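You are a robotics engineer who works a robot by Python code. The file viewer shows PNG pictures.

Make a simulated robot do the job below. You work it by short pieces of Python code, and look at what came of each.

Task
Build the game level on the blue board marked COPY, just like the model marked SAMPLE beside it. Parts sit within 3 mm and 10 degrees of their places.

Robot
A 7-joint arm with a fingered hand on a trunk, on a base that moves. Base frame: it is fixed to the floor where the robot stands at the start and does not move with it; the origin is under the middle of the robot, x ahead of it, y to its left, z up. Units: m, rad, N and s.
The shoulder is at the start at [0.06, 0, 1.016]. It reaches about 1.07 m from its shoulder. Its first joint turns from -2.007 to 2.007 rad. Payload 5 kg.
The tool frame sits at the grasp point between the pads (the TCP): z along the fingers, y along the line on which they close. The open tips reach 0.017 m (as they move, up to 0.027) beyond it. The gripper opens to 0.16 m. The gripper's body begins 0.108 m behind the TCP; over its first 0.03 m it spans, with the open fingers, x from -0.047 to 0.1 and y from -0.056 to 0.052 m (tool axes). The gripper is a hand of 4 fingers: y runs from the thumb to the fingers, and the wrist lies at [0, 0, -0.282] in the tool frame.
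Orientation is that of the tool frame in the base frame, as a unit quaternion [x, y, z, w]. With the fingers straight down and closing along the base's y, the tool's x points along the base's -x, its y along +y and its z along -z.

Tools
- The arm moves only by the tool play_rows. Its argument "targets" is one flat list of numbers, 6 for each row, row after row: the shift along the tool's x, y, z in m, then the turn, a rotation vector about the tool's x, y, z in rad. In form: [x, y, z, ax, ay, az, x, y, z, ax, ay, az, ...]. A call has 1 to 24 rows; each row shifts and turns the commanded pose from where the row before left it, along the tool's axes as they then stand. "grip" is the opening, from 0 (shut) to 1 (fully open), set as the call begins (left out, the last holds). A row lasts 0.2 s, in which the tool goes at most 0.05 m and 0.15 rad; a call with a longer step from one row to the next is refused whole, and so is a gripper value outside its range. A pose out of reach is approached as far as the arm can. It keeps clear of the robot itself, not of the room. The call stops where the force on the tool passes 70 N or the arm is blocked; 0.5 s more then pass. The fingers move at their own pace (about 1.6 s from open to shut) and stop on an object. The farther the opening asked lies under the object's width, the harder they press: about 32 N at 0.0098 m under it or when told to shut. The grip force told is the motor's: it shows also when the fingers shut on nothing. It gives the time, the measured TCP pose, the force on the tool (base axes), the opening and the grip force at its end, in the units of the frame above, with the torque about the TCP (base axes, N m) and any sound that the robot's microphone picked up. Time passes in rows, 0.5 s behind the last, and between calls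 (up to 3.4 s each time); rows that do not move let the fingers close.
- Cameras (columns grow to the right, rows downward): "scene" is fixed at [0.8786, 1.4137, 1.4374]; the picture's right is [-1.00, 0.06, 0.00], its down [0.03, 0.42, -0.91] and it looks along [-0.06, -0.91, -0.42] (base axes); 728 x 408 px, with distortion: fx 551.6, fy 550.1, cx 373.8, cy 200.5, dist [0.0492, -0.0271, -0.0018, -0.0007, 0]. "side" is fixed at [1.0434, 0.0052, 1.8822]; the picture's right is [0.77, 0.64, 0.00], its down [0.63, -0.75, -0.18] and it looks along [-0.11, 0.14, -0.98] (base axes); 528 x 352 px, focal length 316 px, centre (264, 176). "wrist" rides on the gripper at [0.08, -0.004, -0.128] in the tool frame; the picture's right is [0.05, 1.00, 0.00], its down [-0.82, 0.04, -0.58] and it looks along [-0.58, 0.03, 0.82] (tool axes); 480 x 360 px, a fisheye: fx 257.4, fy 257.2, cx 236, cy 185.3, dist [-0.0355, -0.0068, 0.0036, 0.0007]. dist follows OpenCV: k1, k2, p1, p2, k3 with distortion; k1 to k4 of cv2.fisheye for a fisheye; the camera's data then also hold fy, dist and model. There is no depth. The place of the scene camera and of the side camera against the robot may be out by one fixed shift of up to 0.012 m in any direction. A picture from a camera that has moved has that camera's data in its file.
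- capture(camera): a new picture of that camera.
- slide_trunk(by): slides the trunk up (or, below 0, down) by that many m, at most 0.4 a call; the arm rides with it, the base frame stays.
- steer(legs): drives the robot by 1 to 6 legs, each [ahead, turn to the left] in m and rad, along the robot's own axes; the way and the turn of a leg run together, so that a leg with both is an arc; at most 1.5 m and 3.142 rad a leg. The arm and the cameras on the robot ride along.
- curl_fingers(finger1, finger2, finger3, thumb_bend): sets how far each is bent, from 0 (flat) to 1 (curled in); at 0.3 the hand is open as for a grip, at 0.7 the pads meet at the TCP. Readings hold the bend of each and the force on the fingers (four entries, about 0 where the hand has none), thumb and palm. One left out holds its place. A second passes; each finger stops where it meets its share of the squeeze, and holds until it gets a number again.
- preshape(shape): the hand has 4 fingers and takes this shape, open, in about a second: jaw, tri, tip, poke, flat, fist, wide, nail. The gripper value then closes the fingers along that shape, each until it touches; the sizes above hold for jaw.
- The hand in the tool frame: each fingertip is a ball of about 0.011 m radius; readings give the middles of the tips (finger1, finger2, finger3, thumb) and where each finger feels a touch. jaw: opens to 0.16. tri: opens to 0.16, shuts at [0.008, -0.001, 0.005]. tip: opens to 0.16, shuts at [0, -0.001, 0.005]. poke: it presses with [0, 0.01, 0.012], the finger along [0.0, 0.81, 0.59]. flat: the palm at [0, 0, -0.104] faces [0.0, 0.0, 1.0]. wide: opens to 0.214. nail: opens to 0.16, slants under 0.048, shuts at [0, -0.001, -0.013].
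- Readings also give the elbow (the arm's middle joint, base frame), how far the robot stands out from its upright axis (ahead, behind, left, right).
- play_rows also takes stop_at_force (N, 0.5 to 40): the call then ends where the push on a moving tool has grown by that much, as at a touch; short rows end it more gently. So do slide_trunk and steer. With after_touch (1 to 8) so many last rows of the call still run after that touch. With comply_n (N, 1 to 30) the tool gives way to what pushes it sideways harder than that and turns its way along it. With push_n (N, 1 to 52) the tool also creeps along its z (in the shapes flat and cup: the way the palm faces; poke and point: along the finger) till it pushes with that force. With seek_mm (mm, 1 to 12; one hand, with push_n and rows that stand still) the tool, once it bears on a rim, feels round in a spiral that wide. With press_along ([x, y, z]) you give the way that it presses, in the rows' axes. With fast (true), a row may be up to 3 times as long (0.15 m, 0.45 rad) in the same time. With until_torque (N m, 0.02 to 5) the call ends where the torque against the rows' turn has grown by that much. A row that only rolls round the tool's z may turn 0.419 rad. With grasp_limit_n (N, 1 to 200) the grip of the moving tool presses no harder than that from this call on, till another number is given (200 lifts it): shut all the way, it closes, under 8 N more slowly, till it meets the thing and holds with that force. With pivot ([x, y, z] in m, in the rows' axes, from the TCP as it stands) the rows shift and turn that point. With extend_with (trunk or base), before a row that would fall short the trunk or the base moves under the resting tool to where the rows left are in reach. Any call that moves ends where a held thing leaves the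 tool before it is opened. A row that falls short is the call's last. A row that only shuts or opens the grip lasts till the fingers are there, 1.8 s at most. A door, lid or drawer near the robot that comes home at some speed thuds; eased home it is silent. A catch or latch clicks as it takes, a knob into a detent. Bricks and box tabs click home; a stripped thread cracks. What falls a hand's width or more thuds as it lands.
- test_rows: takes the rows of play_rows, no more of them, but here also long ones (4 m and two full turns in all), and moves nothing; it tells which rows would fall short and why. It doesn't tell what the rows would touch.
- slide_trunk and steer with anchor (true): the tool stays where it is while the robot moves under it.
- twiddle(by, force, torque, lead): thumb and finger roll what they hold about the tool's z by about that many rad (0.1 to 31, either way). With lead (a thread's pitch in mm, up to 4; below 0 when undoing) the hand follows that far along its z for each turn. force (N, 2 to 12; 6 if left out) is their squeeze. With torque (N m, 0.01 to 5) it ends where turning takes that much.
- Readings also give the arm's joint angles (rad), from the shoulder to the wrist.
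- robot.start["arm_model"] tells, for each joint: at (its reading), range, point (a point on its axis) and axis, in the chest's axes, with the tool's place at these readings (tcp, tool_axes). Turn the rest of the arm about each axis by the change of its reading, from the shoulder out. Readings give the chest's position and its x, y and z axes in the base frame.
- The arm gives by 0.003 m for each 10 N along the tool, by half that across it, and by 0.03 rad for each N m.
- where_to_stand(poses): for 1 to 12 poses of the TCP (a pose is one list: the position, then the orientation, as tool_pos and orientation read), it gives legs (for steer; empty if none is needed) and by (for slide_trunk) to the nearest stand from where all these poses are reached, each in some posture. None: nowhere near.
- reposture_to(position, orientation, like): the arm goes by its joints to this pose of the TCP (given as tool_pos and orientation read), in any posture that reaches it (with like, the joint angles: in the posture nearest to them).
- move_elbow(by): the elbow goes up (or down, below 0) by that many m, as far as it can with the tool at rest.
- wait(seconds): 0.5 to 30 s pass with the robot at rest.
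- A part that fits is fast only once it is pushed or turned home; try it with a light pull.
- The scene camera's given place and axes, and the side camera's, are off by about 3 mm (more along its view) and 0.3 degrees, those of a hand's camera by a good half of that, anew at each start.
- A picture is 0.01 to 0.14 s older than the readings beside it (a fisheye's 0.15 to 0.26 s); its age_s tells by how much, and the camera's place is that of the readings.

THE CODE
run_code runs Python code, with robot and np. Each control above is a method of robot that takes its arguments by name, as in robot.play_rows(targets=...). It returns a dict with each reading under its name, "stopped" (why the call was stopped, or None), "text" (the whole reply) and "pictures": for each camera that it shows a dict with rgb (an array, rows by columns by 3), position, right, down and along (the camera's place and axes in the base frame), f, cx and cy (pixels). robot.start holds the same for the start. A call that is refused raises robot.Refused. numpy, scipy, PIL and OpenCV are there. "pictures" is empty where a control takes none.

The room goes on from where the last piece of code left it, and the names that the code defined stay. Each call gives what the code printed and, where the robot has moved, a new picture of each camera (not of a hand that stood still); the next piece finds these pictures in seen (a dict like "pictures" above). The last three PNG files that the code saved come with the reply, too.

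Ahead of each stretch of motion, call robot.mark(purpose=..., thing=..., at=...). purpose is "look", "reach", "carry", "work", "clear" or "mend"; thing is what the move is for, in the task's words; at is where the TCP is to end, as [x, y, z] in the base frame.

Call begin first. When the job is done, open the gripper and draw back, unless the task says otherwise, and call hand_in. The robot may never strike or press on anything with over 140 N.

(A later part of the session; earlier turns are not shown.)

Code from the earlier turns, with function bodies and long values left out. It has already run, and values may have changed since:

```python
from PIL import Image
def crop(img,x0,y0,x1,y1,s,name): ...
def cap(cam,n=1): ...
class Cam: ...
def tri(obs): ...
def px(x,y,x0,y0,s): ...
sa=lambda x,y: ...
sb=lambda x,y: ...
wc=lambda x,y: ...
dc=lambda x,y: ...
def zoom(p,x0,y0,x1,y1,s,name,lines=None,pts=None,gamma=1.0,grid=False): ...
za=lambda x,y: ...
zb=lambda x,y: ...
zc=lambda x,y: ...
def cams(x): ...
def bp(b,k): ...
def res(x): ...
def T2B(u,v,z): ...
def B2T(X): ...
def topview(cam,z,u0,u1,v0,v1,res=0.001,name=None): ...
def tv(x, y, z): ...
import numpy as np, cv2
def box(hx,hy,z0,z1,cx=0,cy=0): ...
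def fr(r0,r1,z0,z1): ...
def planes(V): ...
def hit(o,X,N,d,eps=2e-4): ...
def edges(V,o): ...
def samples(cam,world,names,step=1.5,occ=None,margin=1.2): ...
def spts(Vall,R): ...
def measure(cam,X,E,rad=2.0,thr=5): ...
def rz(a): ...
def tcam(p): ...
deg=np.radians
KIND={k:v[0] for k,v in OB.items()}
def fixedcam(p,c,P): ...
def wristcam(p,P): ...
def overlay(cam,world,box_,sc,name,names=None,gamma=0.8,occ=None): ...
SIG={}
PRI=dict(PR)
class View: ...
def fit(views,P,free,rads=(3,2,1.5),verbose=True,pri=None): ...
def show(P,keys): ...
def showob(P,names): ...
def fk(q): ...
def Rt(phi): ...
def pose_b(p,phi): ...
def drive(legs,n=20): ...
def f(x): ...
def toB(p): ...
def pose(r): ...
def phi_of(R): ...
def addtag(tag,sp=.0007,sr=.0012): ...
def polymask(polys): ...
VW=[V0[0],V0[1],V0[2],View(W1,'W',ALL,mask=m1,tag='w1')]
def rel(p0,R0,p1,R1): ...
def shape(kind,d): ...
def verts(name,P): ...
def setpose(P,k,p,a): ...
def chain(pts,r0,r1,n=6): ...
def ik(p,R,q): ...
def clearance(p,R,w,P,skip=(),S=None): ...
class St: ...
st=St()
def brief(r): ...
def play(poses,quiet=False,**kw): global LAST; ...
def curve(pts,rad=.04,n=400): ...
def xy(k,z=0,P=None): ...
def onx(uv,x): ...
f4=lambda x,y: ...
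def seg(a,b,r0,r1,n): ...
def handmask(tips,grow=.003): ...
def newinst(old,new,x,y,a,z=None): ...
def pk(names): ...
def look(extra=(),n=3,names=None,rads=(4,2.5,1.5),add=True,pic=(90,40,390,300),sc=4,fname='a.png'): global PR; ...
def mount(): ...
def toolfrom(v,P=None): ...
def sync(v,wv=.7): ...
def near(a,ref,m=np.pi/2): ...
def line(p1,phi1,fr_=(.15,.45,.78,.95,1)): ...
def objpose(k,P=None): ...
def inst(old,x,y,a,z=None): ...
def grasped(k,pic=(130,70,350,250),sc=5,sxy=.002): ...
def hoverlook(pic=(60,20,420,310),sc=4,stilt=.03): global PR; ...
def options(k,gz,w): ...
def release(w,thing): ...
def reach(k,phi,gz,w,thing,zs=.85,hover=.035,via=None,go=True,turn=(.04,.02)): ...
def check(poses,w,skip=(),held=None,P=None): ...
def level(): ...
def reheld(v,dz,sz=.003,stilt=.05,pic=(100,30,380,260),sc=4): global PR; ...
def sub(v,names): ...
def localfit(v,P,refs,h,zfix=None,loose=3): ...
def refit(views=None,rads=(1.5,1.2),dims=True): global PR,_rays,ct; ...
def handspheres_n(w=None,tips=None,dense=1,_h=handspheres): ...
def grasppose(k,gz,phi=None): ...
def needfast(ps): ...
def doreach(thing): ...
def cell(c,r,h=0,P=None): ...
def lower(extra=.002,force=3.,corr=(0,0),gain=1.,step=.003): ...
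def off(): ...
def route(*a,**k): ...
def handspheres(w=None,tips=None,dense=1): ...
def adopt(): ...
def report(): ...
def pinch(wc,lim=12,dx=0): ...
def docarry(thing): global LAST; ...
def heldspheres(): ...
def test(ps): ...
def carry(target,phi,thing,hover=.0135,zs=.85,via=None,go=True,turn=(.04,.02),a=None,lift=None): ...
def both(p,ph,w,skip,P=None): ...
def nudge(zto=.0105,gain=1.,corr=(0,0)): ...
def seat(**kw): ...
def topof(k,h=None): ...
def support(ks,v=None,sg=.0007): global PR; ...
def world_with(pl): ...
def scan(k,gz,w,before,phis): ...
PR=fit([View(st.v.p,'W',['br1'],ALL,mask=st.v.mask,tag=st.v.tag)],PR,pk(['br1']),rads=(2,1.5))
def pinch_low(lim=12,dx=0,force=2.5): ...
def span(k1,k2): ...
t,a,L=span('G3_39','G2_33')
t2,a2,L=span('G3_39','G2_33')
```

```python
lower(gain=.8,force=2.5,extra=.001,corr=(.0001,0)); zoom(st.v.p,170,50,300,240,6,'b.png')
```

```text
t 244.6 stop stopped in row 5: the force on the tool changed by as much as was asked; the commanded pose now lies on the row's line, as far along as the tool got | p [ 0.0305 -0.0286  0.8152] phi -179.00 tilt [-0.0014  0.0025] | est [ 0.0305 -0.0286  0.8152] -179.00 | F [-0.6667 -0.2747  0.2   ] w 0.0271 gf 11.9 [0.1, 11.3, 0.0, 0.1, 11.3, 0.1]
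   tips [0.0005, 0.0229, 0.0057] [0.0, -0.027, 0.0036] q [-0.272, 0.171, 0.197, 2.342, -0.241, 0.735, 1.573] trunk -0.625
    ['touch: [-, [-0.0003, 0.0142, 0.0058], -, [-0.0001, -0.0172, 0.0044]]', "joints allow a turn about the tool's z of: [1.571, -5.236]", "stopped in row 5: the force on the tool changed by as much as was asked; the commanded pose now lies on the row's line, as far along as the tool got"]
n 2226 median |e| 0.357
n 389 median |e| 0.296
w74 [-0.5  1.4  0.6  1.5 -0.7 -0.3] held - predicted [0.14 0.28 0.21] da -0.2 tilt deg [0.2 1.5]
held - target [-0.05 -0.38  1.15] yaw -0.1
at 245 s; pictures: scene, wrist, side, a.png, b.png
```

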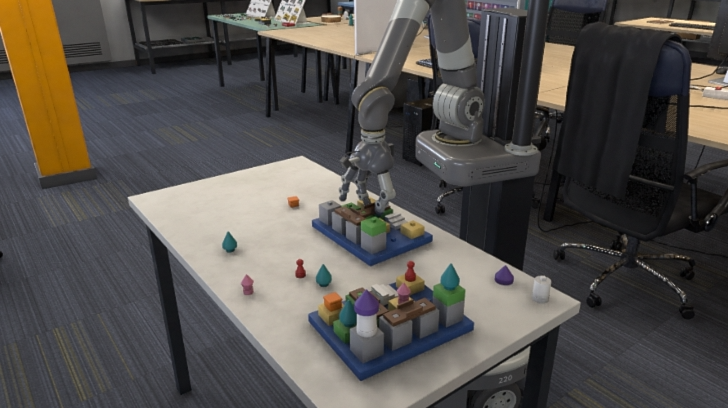

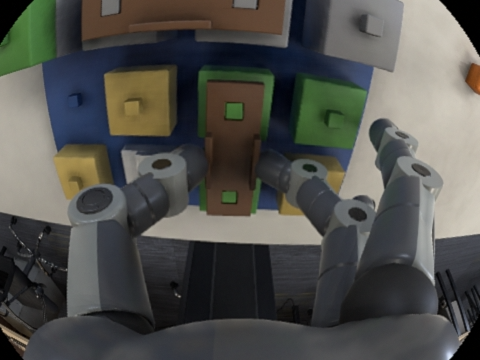

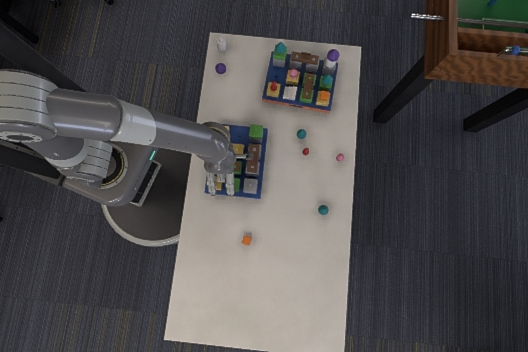

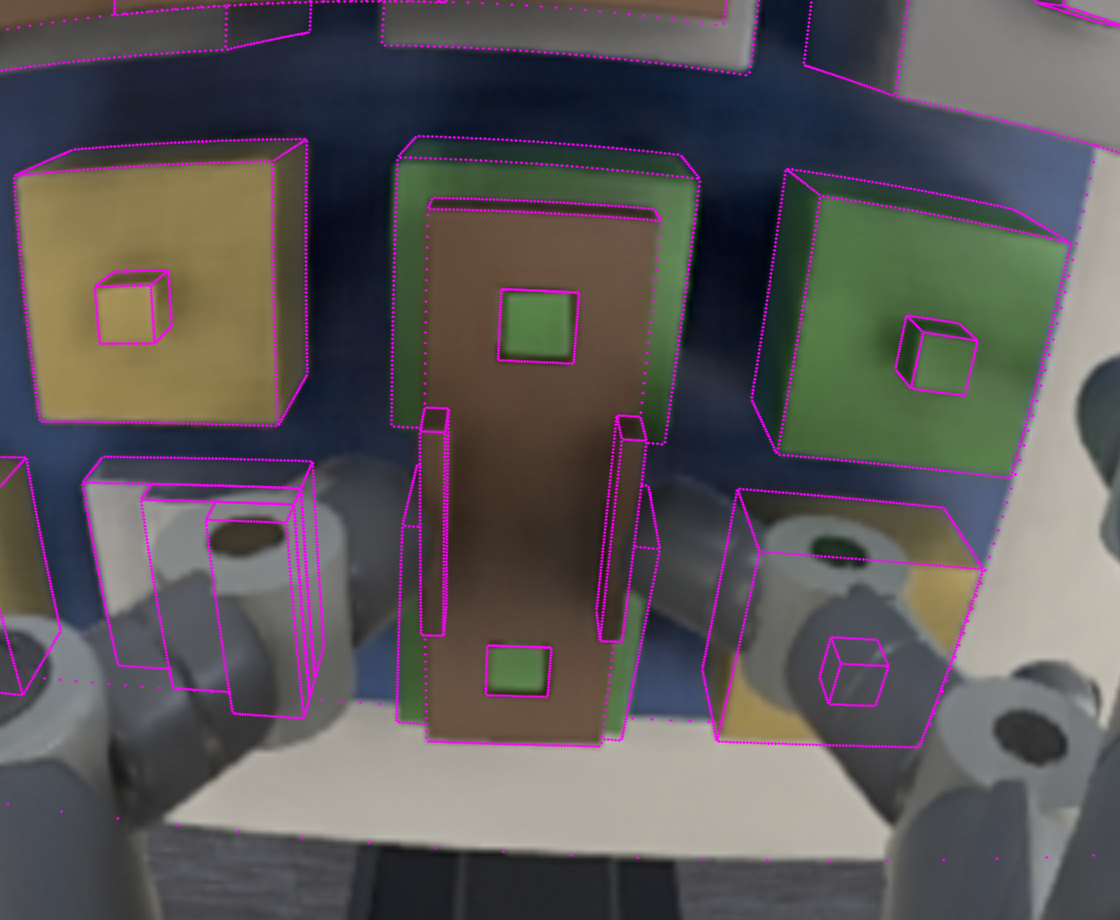

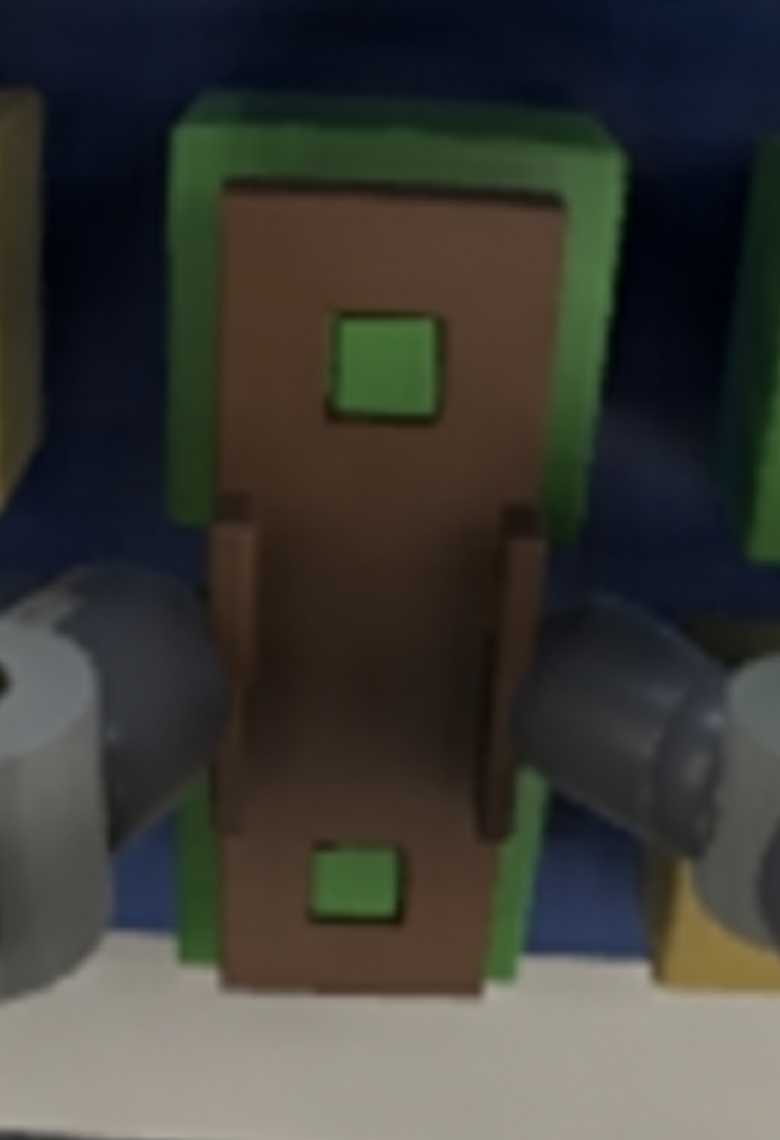

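```python
def bestviews(k,n=4,zc=.02,rad=.035):
    out=[]
    for v in VW:
        if k not in v.present: continue
        c=v.cam(PR); V=np.concatenate(verts(k,PR)); ctr=(V.min(0)+V.max(0))/2; uv=c.proj(V); 
        H,W=v.p['rgb'].shape[:2]
        d=ctr-c.pos
        if (c.R.T@d)[2]<0.02: continue
        if uv[:,0].min()<2 or uv[:,1].min()<2 or uv[:,0].max()>W-3 or uv[:,1].max()>H-3: continue
        if v.mask is not None and v.mask[np.round(uv[:,1]).astype(int),np.round(uv[:,0]).astype(int)].mean()>.1: continue
        out.append((np.ptp(uv,axis=0).max(),v,uv,np.degrees(np.arctan2(-d[1],-d[0])),np.degrees(np.arcsin(-d[2]/np.linalg.norm(d)))))
    out.sort(key=lambda x:-x[0]); sel=[]
    for o in out:
        if all(abs((o[3]-s[3]+180)%360-180)+abs(o[4]-s[4])>14 for s in sel): sel.append(o)
    return sel[:n]
def sheet(ks,fname,n=5,px_=280,ov=False):
    rows=[]
    for k in ks:
        ims=[]
        for s,v,uv,az,el in bestviews(k,n):
            c=(uv.min(0)+uv.max(0))/2; h=s*.7; b=(c[0]-h,c[1]-h,c[0]+h,c[1]+h)
            im=overlay(v.cam(PR),{k:verts(k,PR)},np.array(b),px_/(2*h),None) if ov else zoom(v.p,*b,px_/(2*h),None,gamma=.75)
            im=cv2.resize(im,(px_,px_)); cv2.putText(im,'%s %s az%.0f el%.0f'%(k,v.tag or v.c,az,el),(2,12),0,.42,(255,0,0),1); ims.append(im)
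        ims+=[np.zeros((px_,px_,3),np.uint8)]*(n-len(ims)); rows.append(np.hstack(ims))
    Image.fromarray(np.vstack(rows)).save(fname)
sheet(['chest','s_chest30','tree1','tree2'],'a.png'); sheet(['pink','red','roof','tower'],'b.png'); sheet(['s_pink11','s_red00','s_roof32','s_tower32'],'c.png')
```

```text
at 245 s; pictures: a.png, b.png, c.png
```

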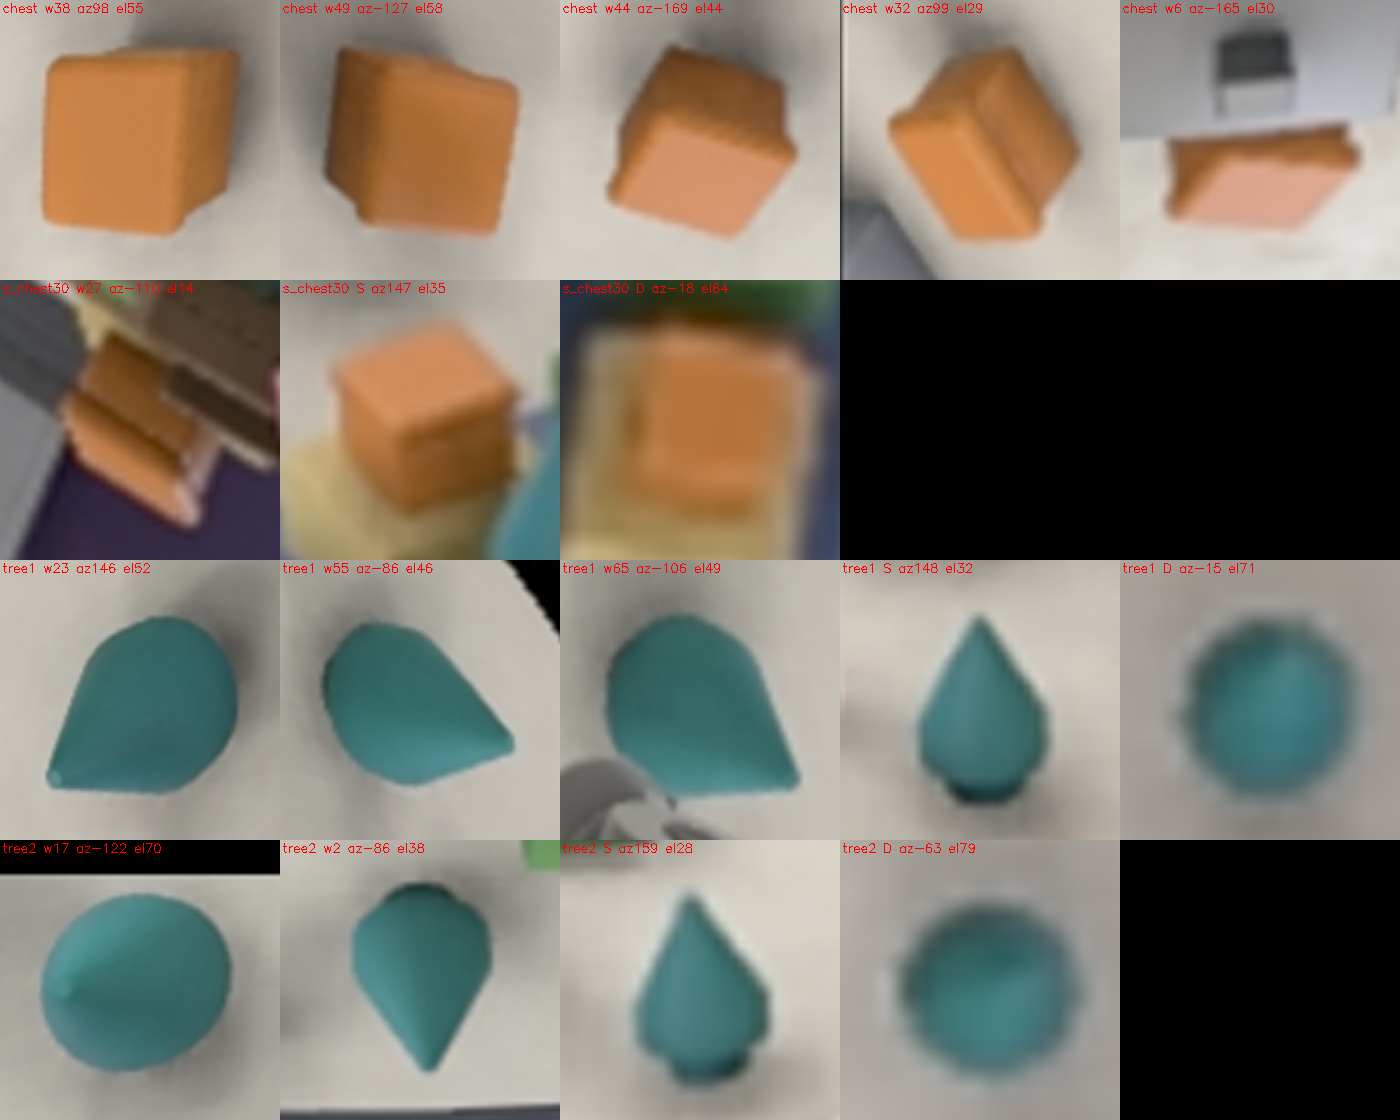

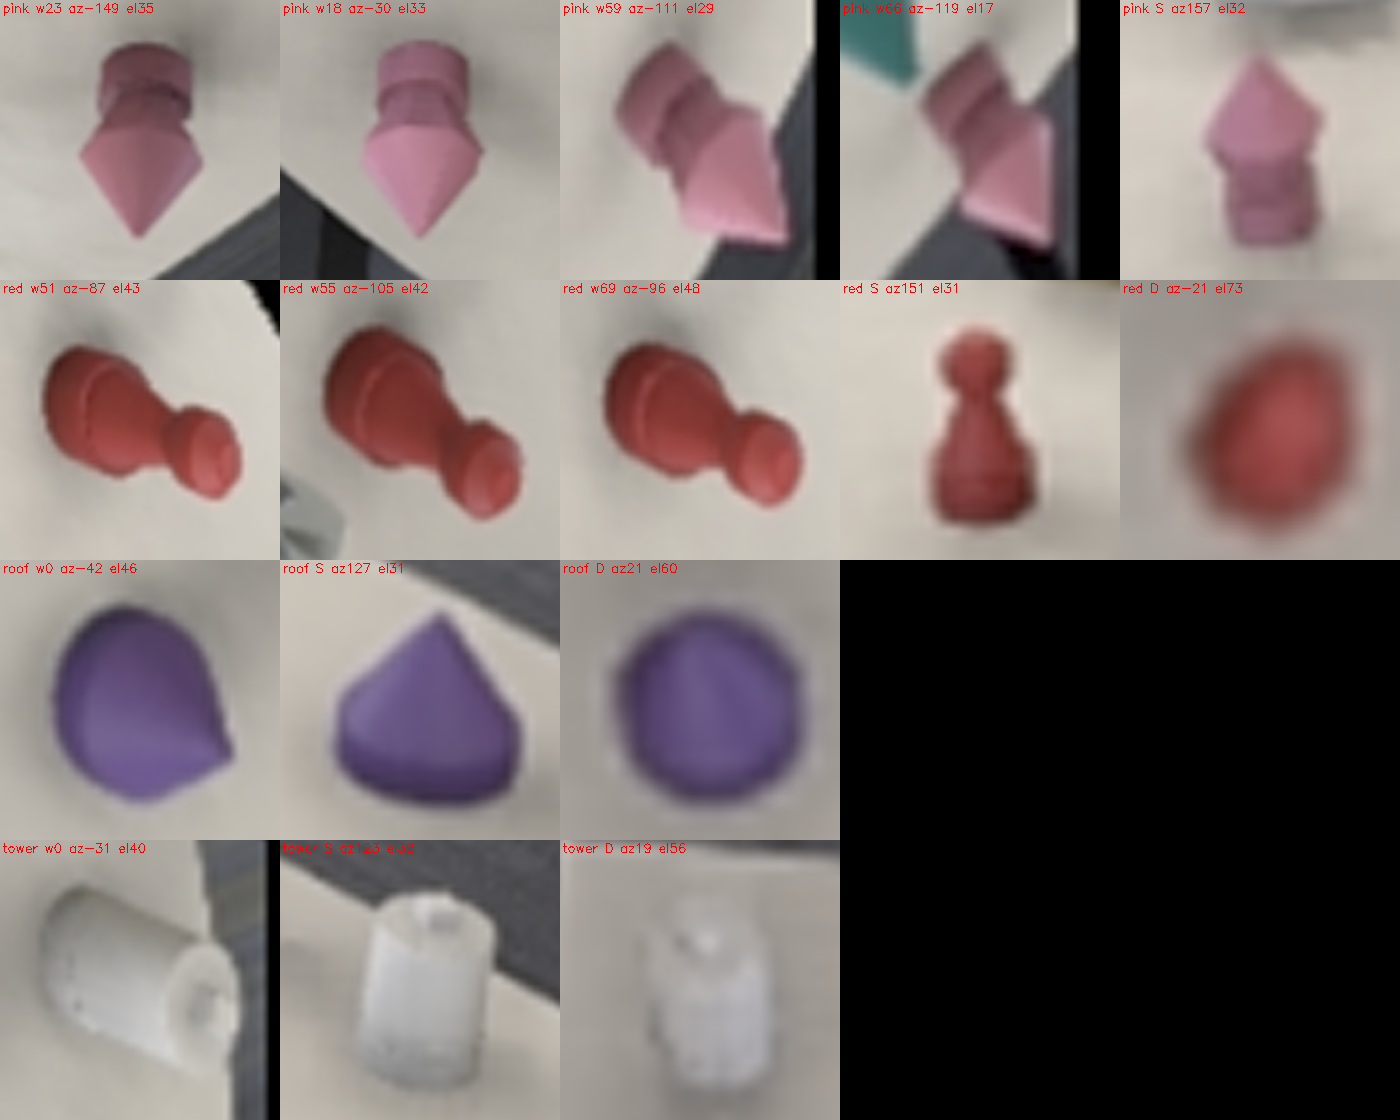

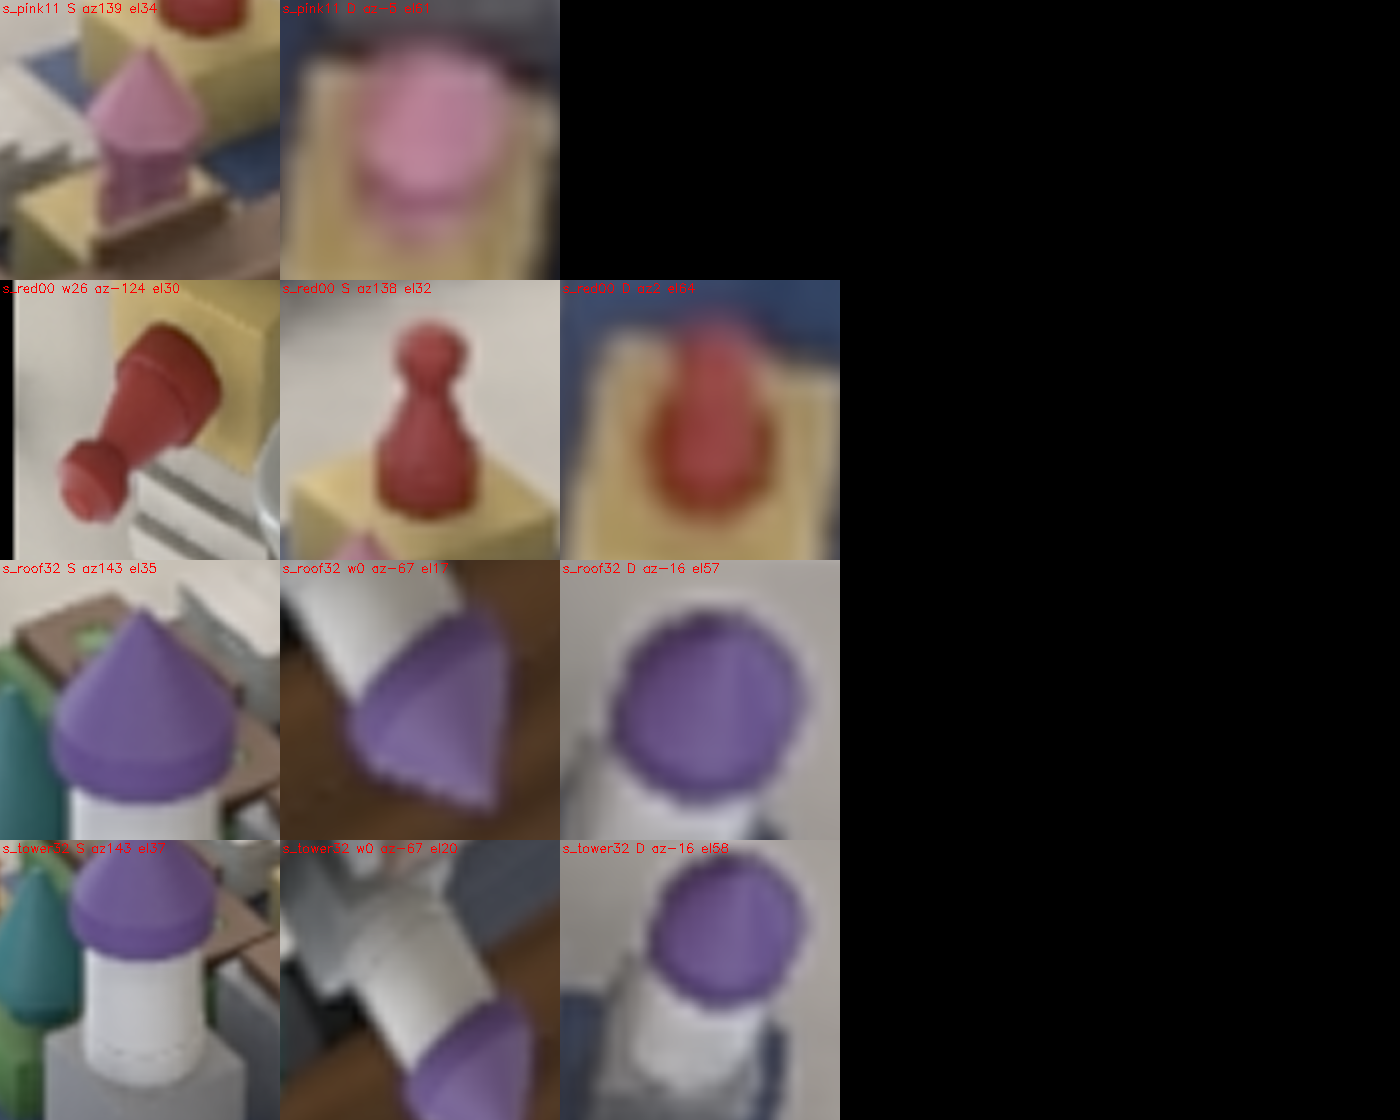

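```python
from scipy import ndimage as ndi
def hull_curves(k,nv=8):
    out=[]
    for s,v,uv,az,el in bestviews(k,nv):
        c=v.cam(PR); img=v.p['f32'] if 'f32' in v.p else v.p['rgb'].astype(np.float32)
        x0,y0=np.floor(uv.min(0)-5).astype(int); x1,y1=np.ceil(uv.max(0)+6).astype(int); x0=max(x0,0); y0=max(y0,0)
        U=4; sub_=cv2.resize(img[y0:y1,x0:x1],None,fx=U,fy=U,interpolation=cv2.INTER_CUBIC)
        ctr=c.proj(xy(k,PR['zt']+.018)[None])[0]; ci=((ctr-[x0,y0]+.5)*U).astype(int)
        fg=np.median(sub_[ci[1]-8:ci[1]+8,ci[0]-8:ci[0]+8].reshape(-1,3),0); bg=np.median(np.r_[sub_[0],sub_[-1],sub_[:,0],sub_[:,-1]],0)
        ch={'tree':0,'pink':1,'red':1,'roof':1}[KIND[k]]
        m=sub_[...,ch]<(fg[ch]+bg[ch]*.85)/2
        sat=(sub_.max(2)-sub_.min(2))/(sub_.max(2)+5); m&=sat>(.15 if KIND[k]!='pink' else .12)
        lab,n=ndi.label(m); m=ndi.binary_fill_holes(lab==lab[ci[1],ci[0]])
        cs=cv2.findContours(m.astype(np.uint8),cv2.RETR_EXTERNAL,cv2.CHAIN_APPROX_NONE)[0]; q=max(cs,key=len)[::3,0].astype(float); q=(q+.5)/U-.5+[x0,y0]
        d=c.ray(q); d/=np.linalg.norm(d,axis=1,keepdims=True); zz=np.linspace(-.002,.06,63)
        t=(PR['zt']+zz[None]-c.pos[2])/d[:,2:3]; X=c.pos[:2]+t[...,None]*d[:,None,:2]-xy(k)[:2]
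        out.append((v.tag or v.c,el,np.linalg.norm(X,axis=2).min(0),zz))
    return out
im=np.full((760,1500,3),255,np.uint8); cols=[(255,0,0),(0,150,0),(0,0,255),(200,120,0),(160,0,160),(0,160,160),(0,0,0),(120,120,120)]
for i,k in enumerate(['tree1','tree2','pink','red','roof']):
    ox=20+i*295
    for g in range(0,61,5): cv2.line(im,(ox,730-g*11),(ox+275,730-g*11),(220,220,220) if g%10 else (170,170,170),1); cv2.putText(im,str(g),(ox+255,728-g*11),0,.4,(0,0,0))
    for g in range(0,26,5): cv2.line(im,(ox+g*11,70),(ox+g*11,730),(220,220,220) if g%10 else (170,170,170),1)
    cv2.putText(im,k,(ox,750),0,.6,(0,0,0))
    for j,(tag,el,r,zz) in enumerate(hull_curves(k)):
        ok=r<.025; cv2.polylines(im,[np.c_[ox+r*11000,730-zz*11000][ok].astype(np.int32)],False,cols[j],1,cv2.LINE_AA); cv2.putText(im,'%s %.0f'%(tag,el),(ox+(j%3)*85,15+15*(j//3)),0,.45,cols[j])
Image.fromarray(im).save('a.png')
```

```text
at 245 s; pictures: a.png
```

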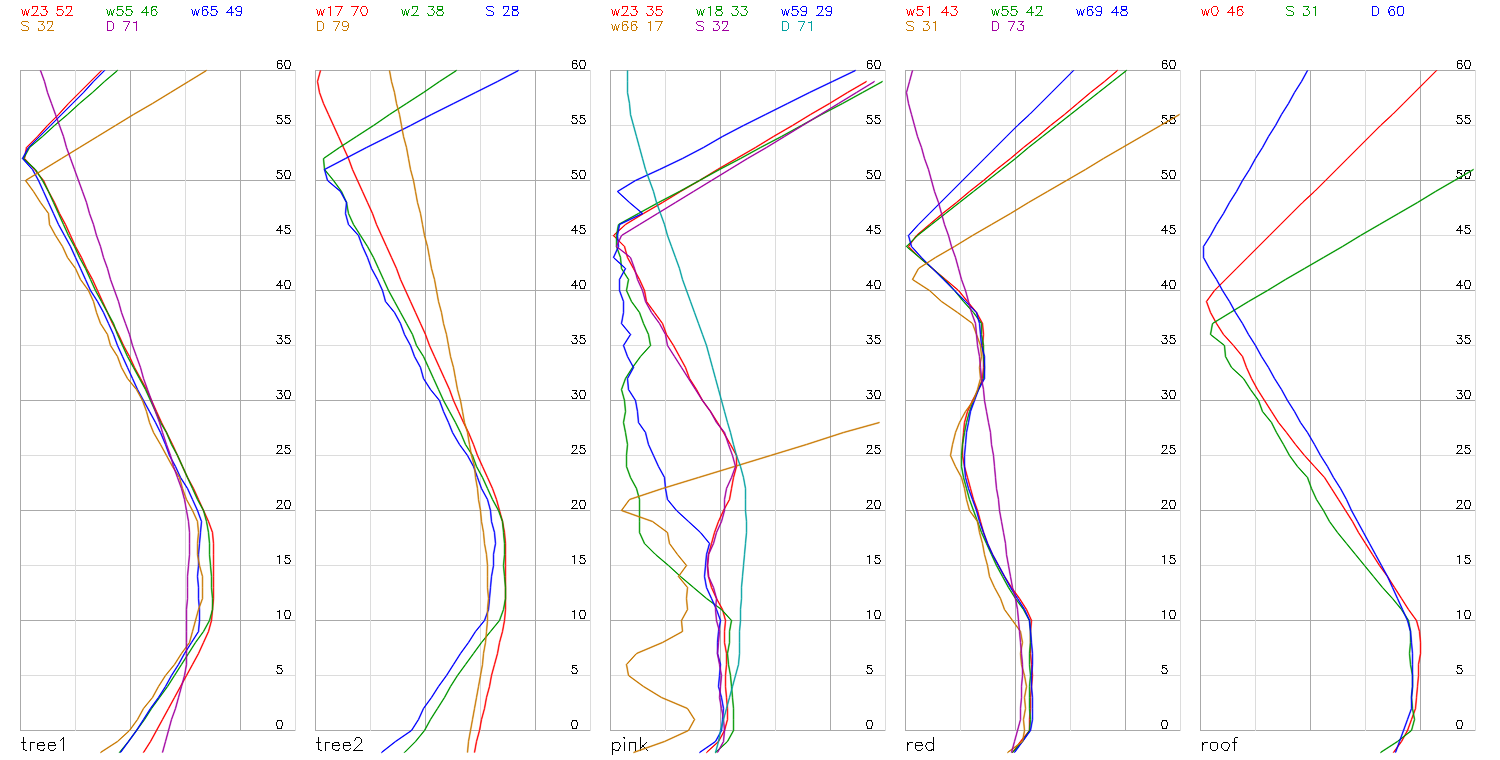

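```python
_shape1=shape
NEW=dict(tr0=.011,tz0=.010,tr1=.0177,tzb=.0185,tr2=.002,tz1=.050, pr0=.011,pz0=.010,pr1=.008,pr2=.0128,pz1=.025,pz2=.046, rr0=.012,rz0=.010,rrb=.0108,rr1=.0045,rz1=.027,rh1=.0076,rzh0=.031,rzh1=.037,rh2=.004,rzh2=.041, fr=.0202,fz0=.010,fz1=.040)
for k,x in NEW.items(): PR[k]=PRI[k]=x; SIG[k]=.0012
def shape(kind,d):
    if kind=='tree': return [fr(d['tr0'],d['tr0'],0,d['tz0']),fr(d['tr1'],d['tr1'],d['tz0'],d['tzb']),fr(d['tr1'],d['tr2'],d['tzb'],d['tz1'])]
    if kind=='pink': return [fr(d['pr0'],d['pr0'],0,d['pz0']),fr(d['pr1'],d['pr2'],d['pz0'],d['pz1']),fr(d['pr2'],0,d['pz1'],d['pz2'])]
    if kind=='red': return [fr(d['rr0'],d['rr0'],0,d['rz0']),fr(d['rrb'],d['rr1'],d['rz0'],d['rz1']),fr(d['rr1'],d['rh1'],d['rz1'],d['rzh0']),fr(d['rh1'],d['rh1'],d['rzh0'],d['rzh1']),fr(d['rh1'],d['rh2'],d['rzh1'],d['rzh2'])]
    return _shape1(kind,d)
ks=['tree1','tree2','pink','red','roof']
vs=[View(v.p,v.c,[k for k in ks if k in v.present],v.present,mask=v.mask,tag=v.tag) for v in VW]
PR=fit(vs,PR,pk(ks)+list(NEW),rads=(2,1.5,1.2)); show(PR,list(NEW)); showob(PR,ks)
sheet(['tree1','tree2','pink','red'],'a.png',ov=True)
```

```text
n 7579 median |e| 0.187
tr0=11.2  tz0=10.9  tr1=18.2  tzb=18.3  tr2=1.9  tz1=51.4  pr0=10.8  pz0=10.7  pr1=8.5  pr2=13.3  pz1=25.8  pz2=47.2  rr0=11.9  rz0=10.2  rrb=11.9  rr1=4.0  rz1=26.2  rh1=7.7  rzh0=31.3  rzh1=37.8  rh2=4.1  rzh2=41.5  fr=20.7  fz0=10.3  fz1=40.0
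tree1 -0.1253 0.2271 0.0 | tree2 0.1439 0.3270 0.0 | pink -0.0515 0.3737 0.0 | red -0.0621 0.2492 0.0 | roof -0.3584 -0.1033 0.0 |
at 245 s; pictures: a.png
```

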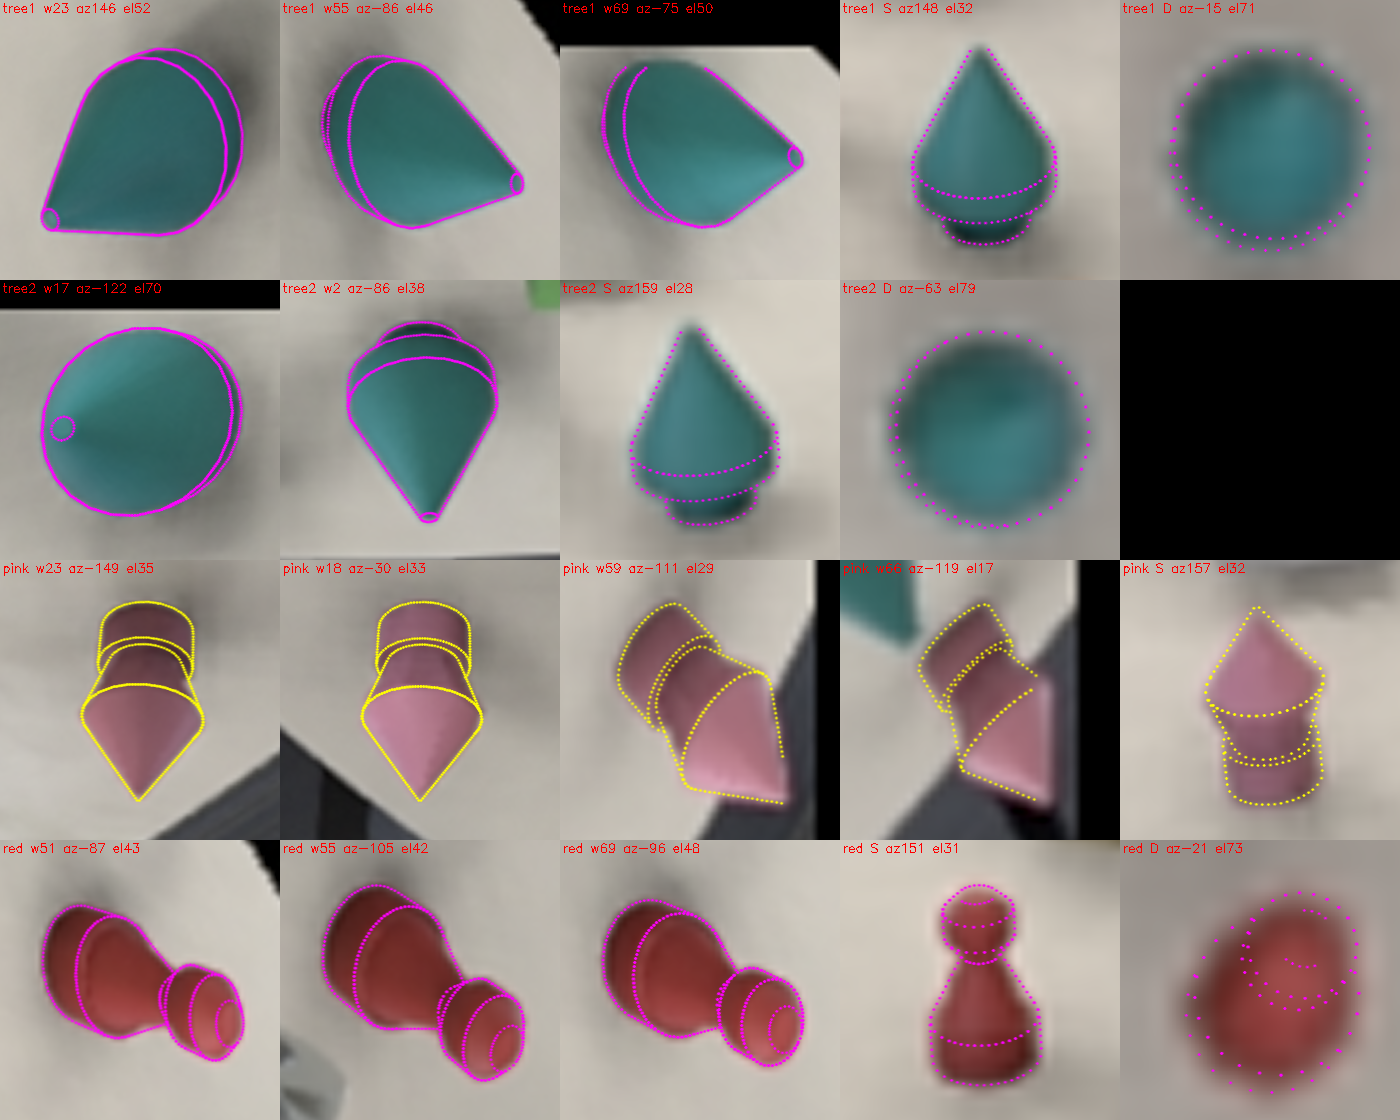

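```python
release(.043,'bridge'); st.off=np.zeros(2)
options('chest',.017,.043)
reach('chest',-196,.017,.043,'chest',zs=.855,hover=.03,go=False); test(st.ps)
if st.worst>.0015: doreach('chest')
```

```text
t 246.1 stop None | p [ 0.0303 -0.0294  0.8142] phi -179.00 tilt [-0.0014  0.0025] | est [ 0.03   -0.0293  0.8153] -178.92 | F [0.4163 0.0816 0.5   ] w 0.041 gf 0.1 [0.0, 0.1, 0.0, 0.0, 0.0, 0.0]
   tips [0.0001, 0.0316, 0.0077] [-0.0009, -0.0348, 0.0038] q [-0.274, 0.173, 0.197, 2.342, -0.241, 0.731, 1.574] trunk -0.625
    ['mean force: [-0.11, 0.18, 0.32]', "joints allow a turn about the tool's z of: [1.571, -5.236]"]
idle [0.0302, 0.1248, -0.014]
chest  -194: 83 S1_44 / 86 S1_44
chest  -104: 88 S1_44 / 88 S1_44
chest   -14: 16 copy / 39 copy
chest    76: 81 copy / 87 copy
14 rows; clear mm: 5:stairs_19 10:br2_71 16 24 30 22 30 60 58 42 27 20 20 20
phi -193.94046536150705
every row is in reach
fingertips at the last pose, as now bent (base frame): [[1.086, -0.167, 0.817], [1.027, -0.091, 0.796], [1.03, -0.188, 0.817], [1.004, -0.029, 0.799]]
t 249.3 stop None | p [0.2765 0.0695 0.8028] phi 165.89 tilt [0. 0.] | est [0.2774 0.0698 0.8022] -193.94 | F [-0.0844 -0.3048 -0.5   ] w 0.0411 gf 0.0 [0.0, 0.0, 0.0, 0.0, 0.0, 0.0]
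   tips [0.0001, 0.0316, 0.0077] [-0.0009, -0.0348, 0.0038] q [0.056, 0.45, -0.037, 1.95, -0.202, 0.864, 1.189] trunk -0.625
    ['mean force: [0.31, -0.08, -0.07]', "joints allow a turn about the tool's z of: [3.665, -4.712]"]
n 781 median |e| 0.293
w75 [ 1.6  0.1 -0.6  0.7  1.1  0. ]
shift [1.15   0.2537] 0.9
at 249 s; pictures: scene, wrist, side, a.png
```

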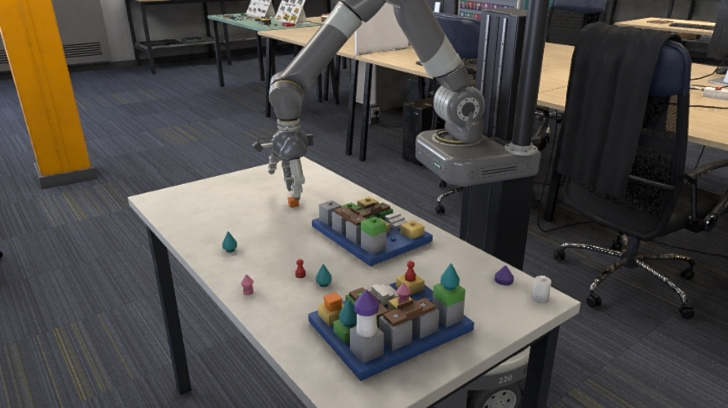

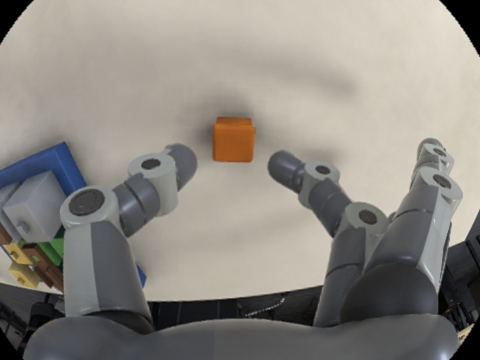

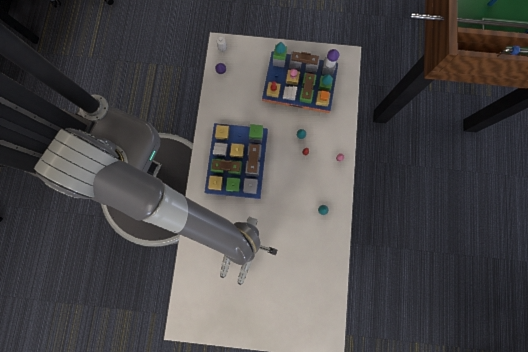

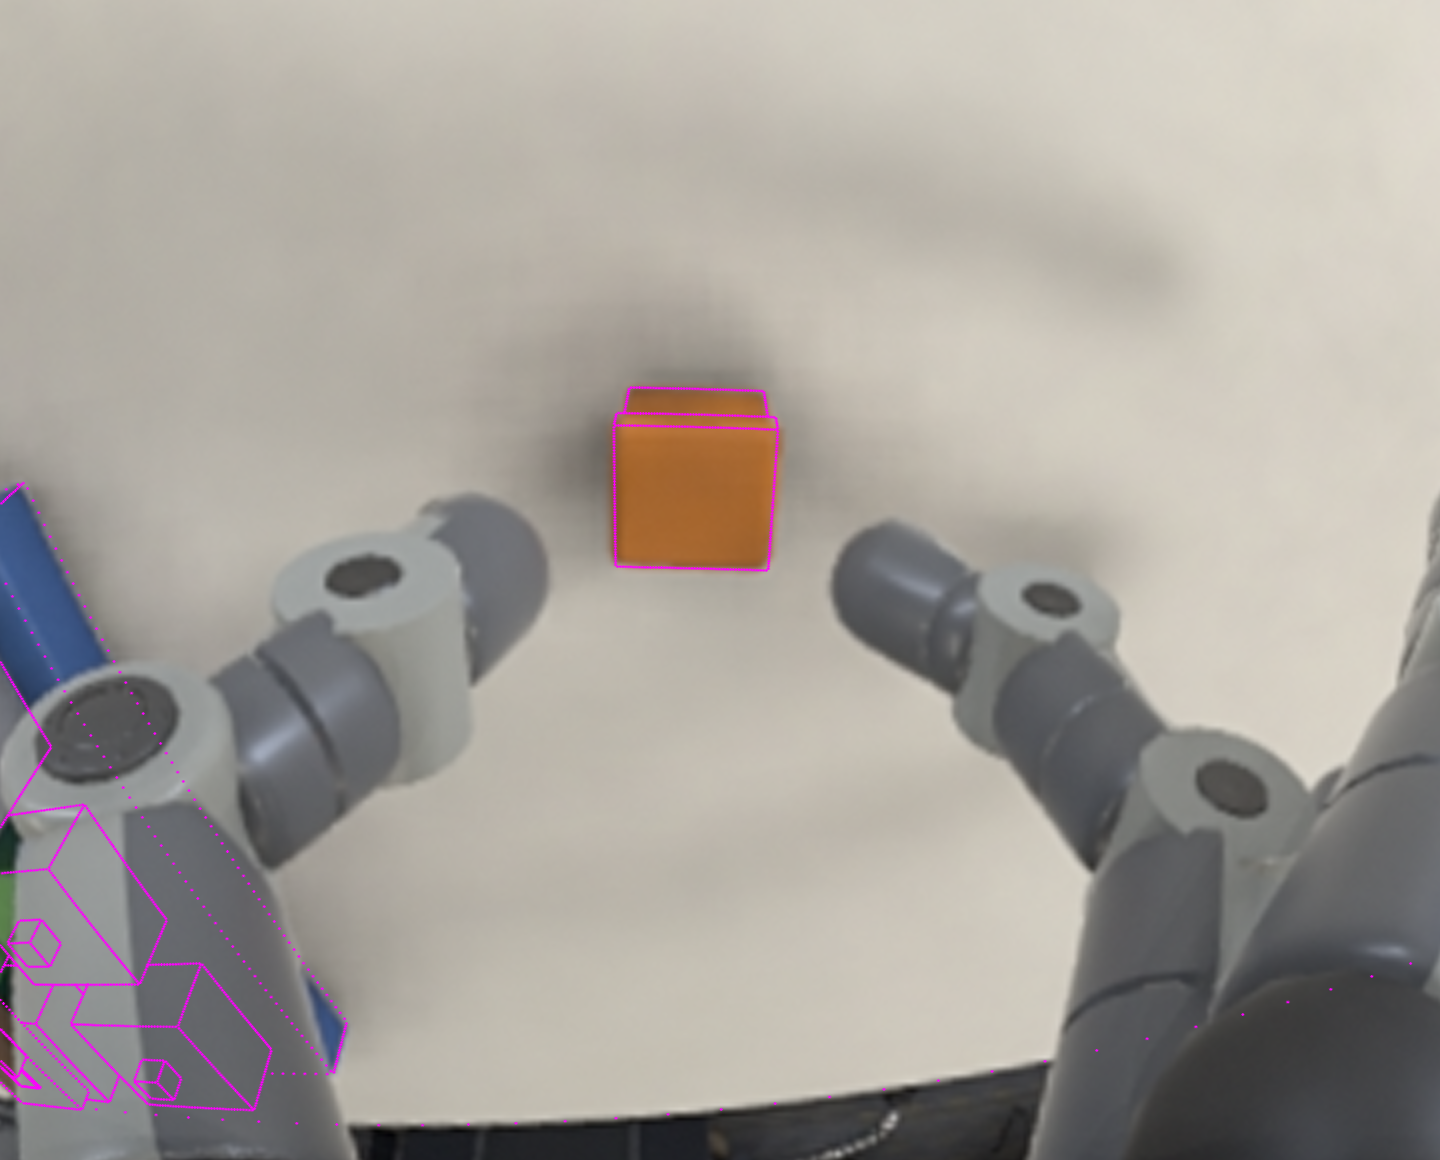

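```python
cd=['cw','cl','cz0','cw1','cl1','cz1']
vs=[View(v.p,v.c,['chest'],v.present,mask=v.mask,tag=v.tag) for v in VW if 'chest' in v.present]
P2=fit(vs,PR,pk(['chest'])+cd,rads=(1.5,1.2)); show(P2,cd)
P3=fit([vs[-1]],PR,pk(['chest'])+['cw','cl','cw1','cl1'],rads=(2,1.5,1.2)); show(P3,cd); print(xy('chest',0,P3)-xy('chest'),np.degrees(P3['chest.a']-PR['chest.a']))
overlay(st.v.cam(P3),{'chest':verts('chest',P3)},(200,105,270,175),12,'b.png')
st.gz=.0175; pinch_low(12); grasped('chest',pic=(170,100,300,220),sc=8)
```

```text
n 2725 median |e| 0.23
cw=12.6  cl=12.6  cz0=16.4  cw1=13.4  cl1=13.7  cz1=21.8
n 128 median |e| 0.161
cw=12.7  cl=12.9  cz0=16.0  cw1=14.2  cl1=13.3  cz1=21.8
[-0.0002 -0.0003  0.    ] -0.9390211593842585
5 rows; clear mm: 89 87 85 84 84
t 251.0 stop None | p [0.2791 0.0704 0.7715] phi 166.82 tilt [0. 0.] | est [0.2792 0.0701 0.7725] -193.02 | F [ 0.0272 -0.1388 -0.1   ] w 0.0411 gf 0.1 [0.0, 0.0, 0.0, 0.1, 0.0, 0.0]
   tips [0.0001, 0.0316, 0.0077] [-0.0009, -0.0348, 0.0038] q [0.065, 0.508, -0.033, 1.955, -0.18, 0.791, 1.185] trunk -0.625
    ["joints allow a turn about the tool's z of: [3.491, -4.712]"]
t 252.5 stop None | p [0.2792 0.0705 0.7716] phi 166.82 tilt [0. 0.] | est [0.2792 0.0701 0.7725] -193.02 | F [-0.3319  0.2232  0.3   ] w 0.0255 gf 12.0 [0.0, 10.8, 0.0, 0.0, 11.0, 0.0]
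   tips [-0.0005, 0.0222, 0.0063] [-0.0001, -0.0243, 0.0036] q [0.065, 0.508, -0.033, 1.955, -0.18, 0.789, 1.185] trunk -0.625
    ['mean force: [0.0, 0.23, -0.08]', 'touch: [-, [-0.0002, 0.0141, 0.0045], -, [0.0001, -0.0151, 0.0035]]', "joints allow a turn about the tool's z of: [3.491, -4.712]"]
idle [0.0293, 0.1113, -0.0045]
n 603 median |e| 0.317
w76 [ 1.7 -0.  -0.5 -0.3  0.1 -0. ]
moved by pinch [ 1.8256 -0.8054] -0.7 deg in tool [-0.8604 -0.3569 21.9747] da 179.3
at 253 s; pictures: scene, wrist, side, b.png, a.png
```

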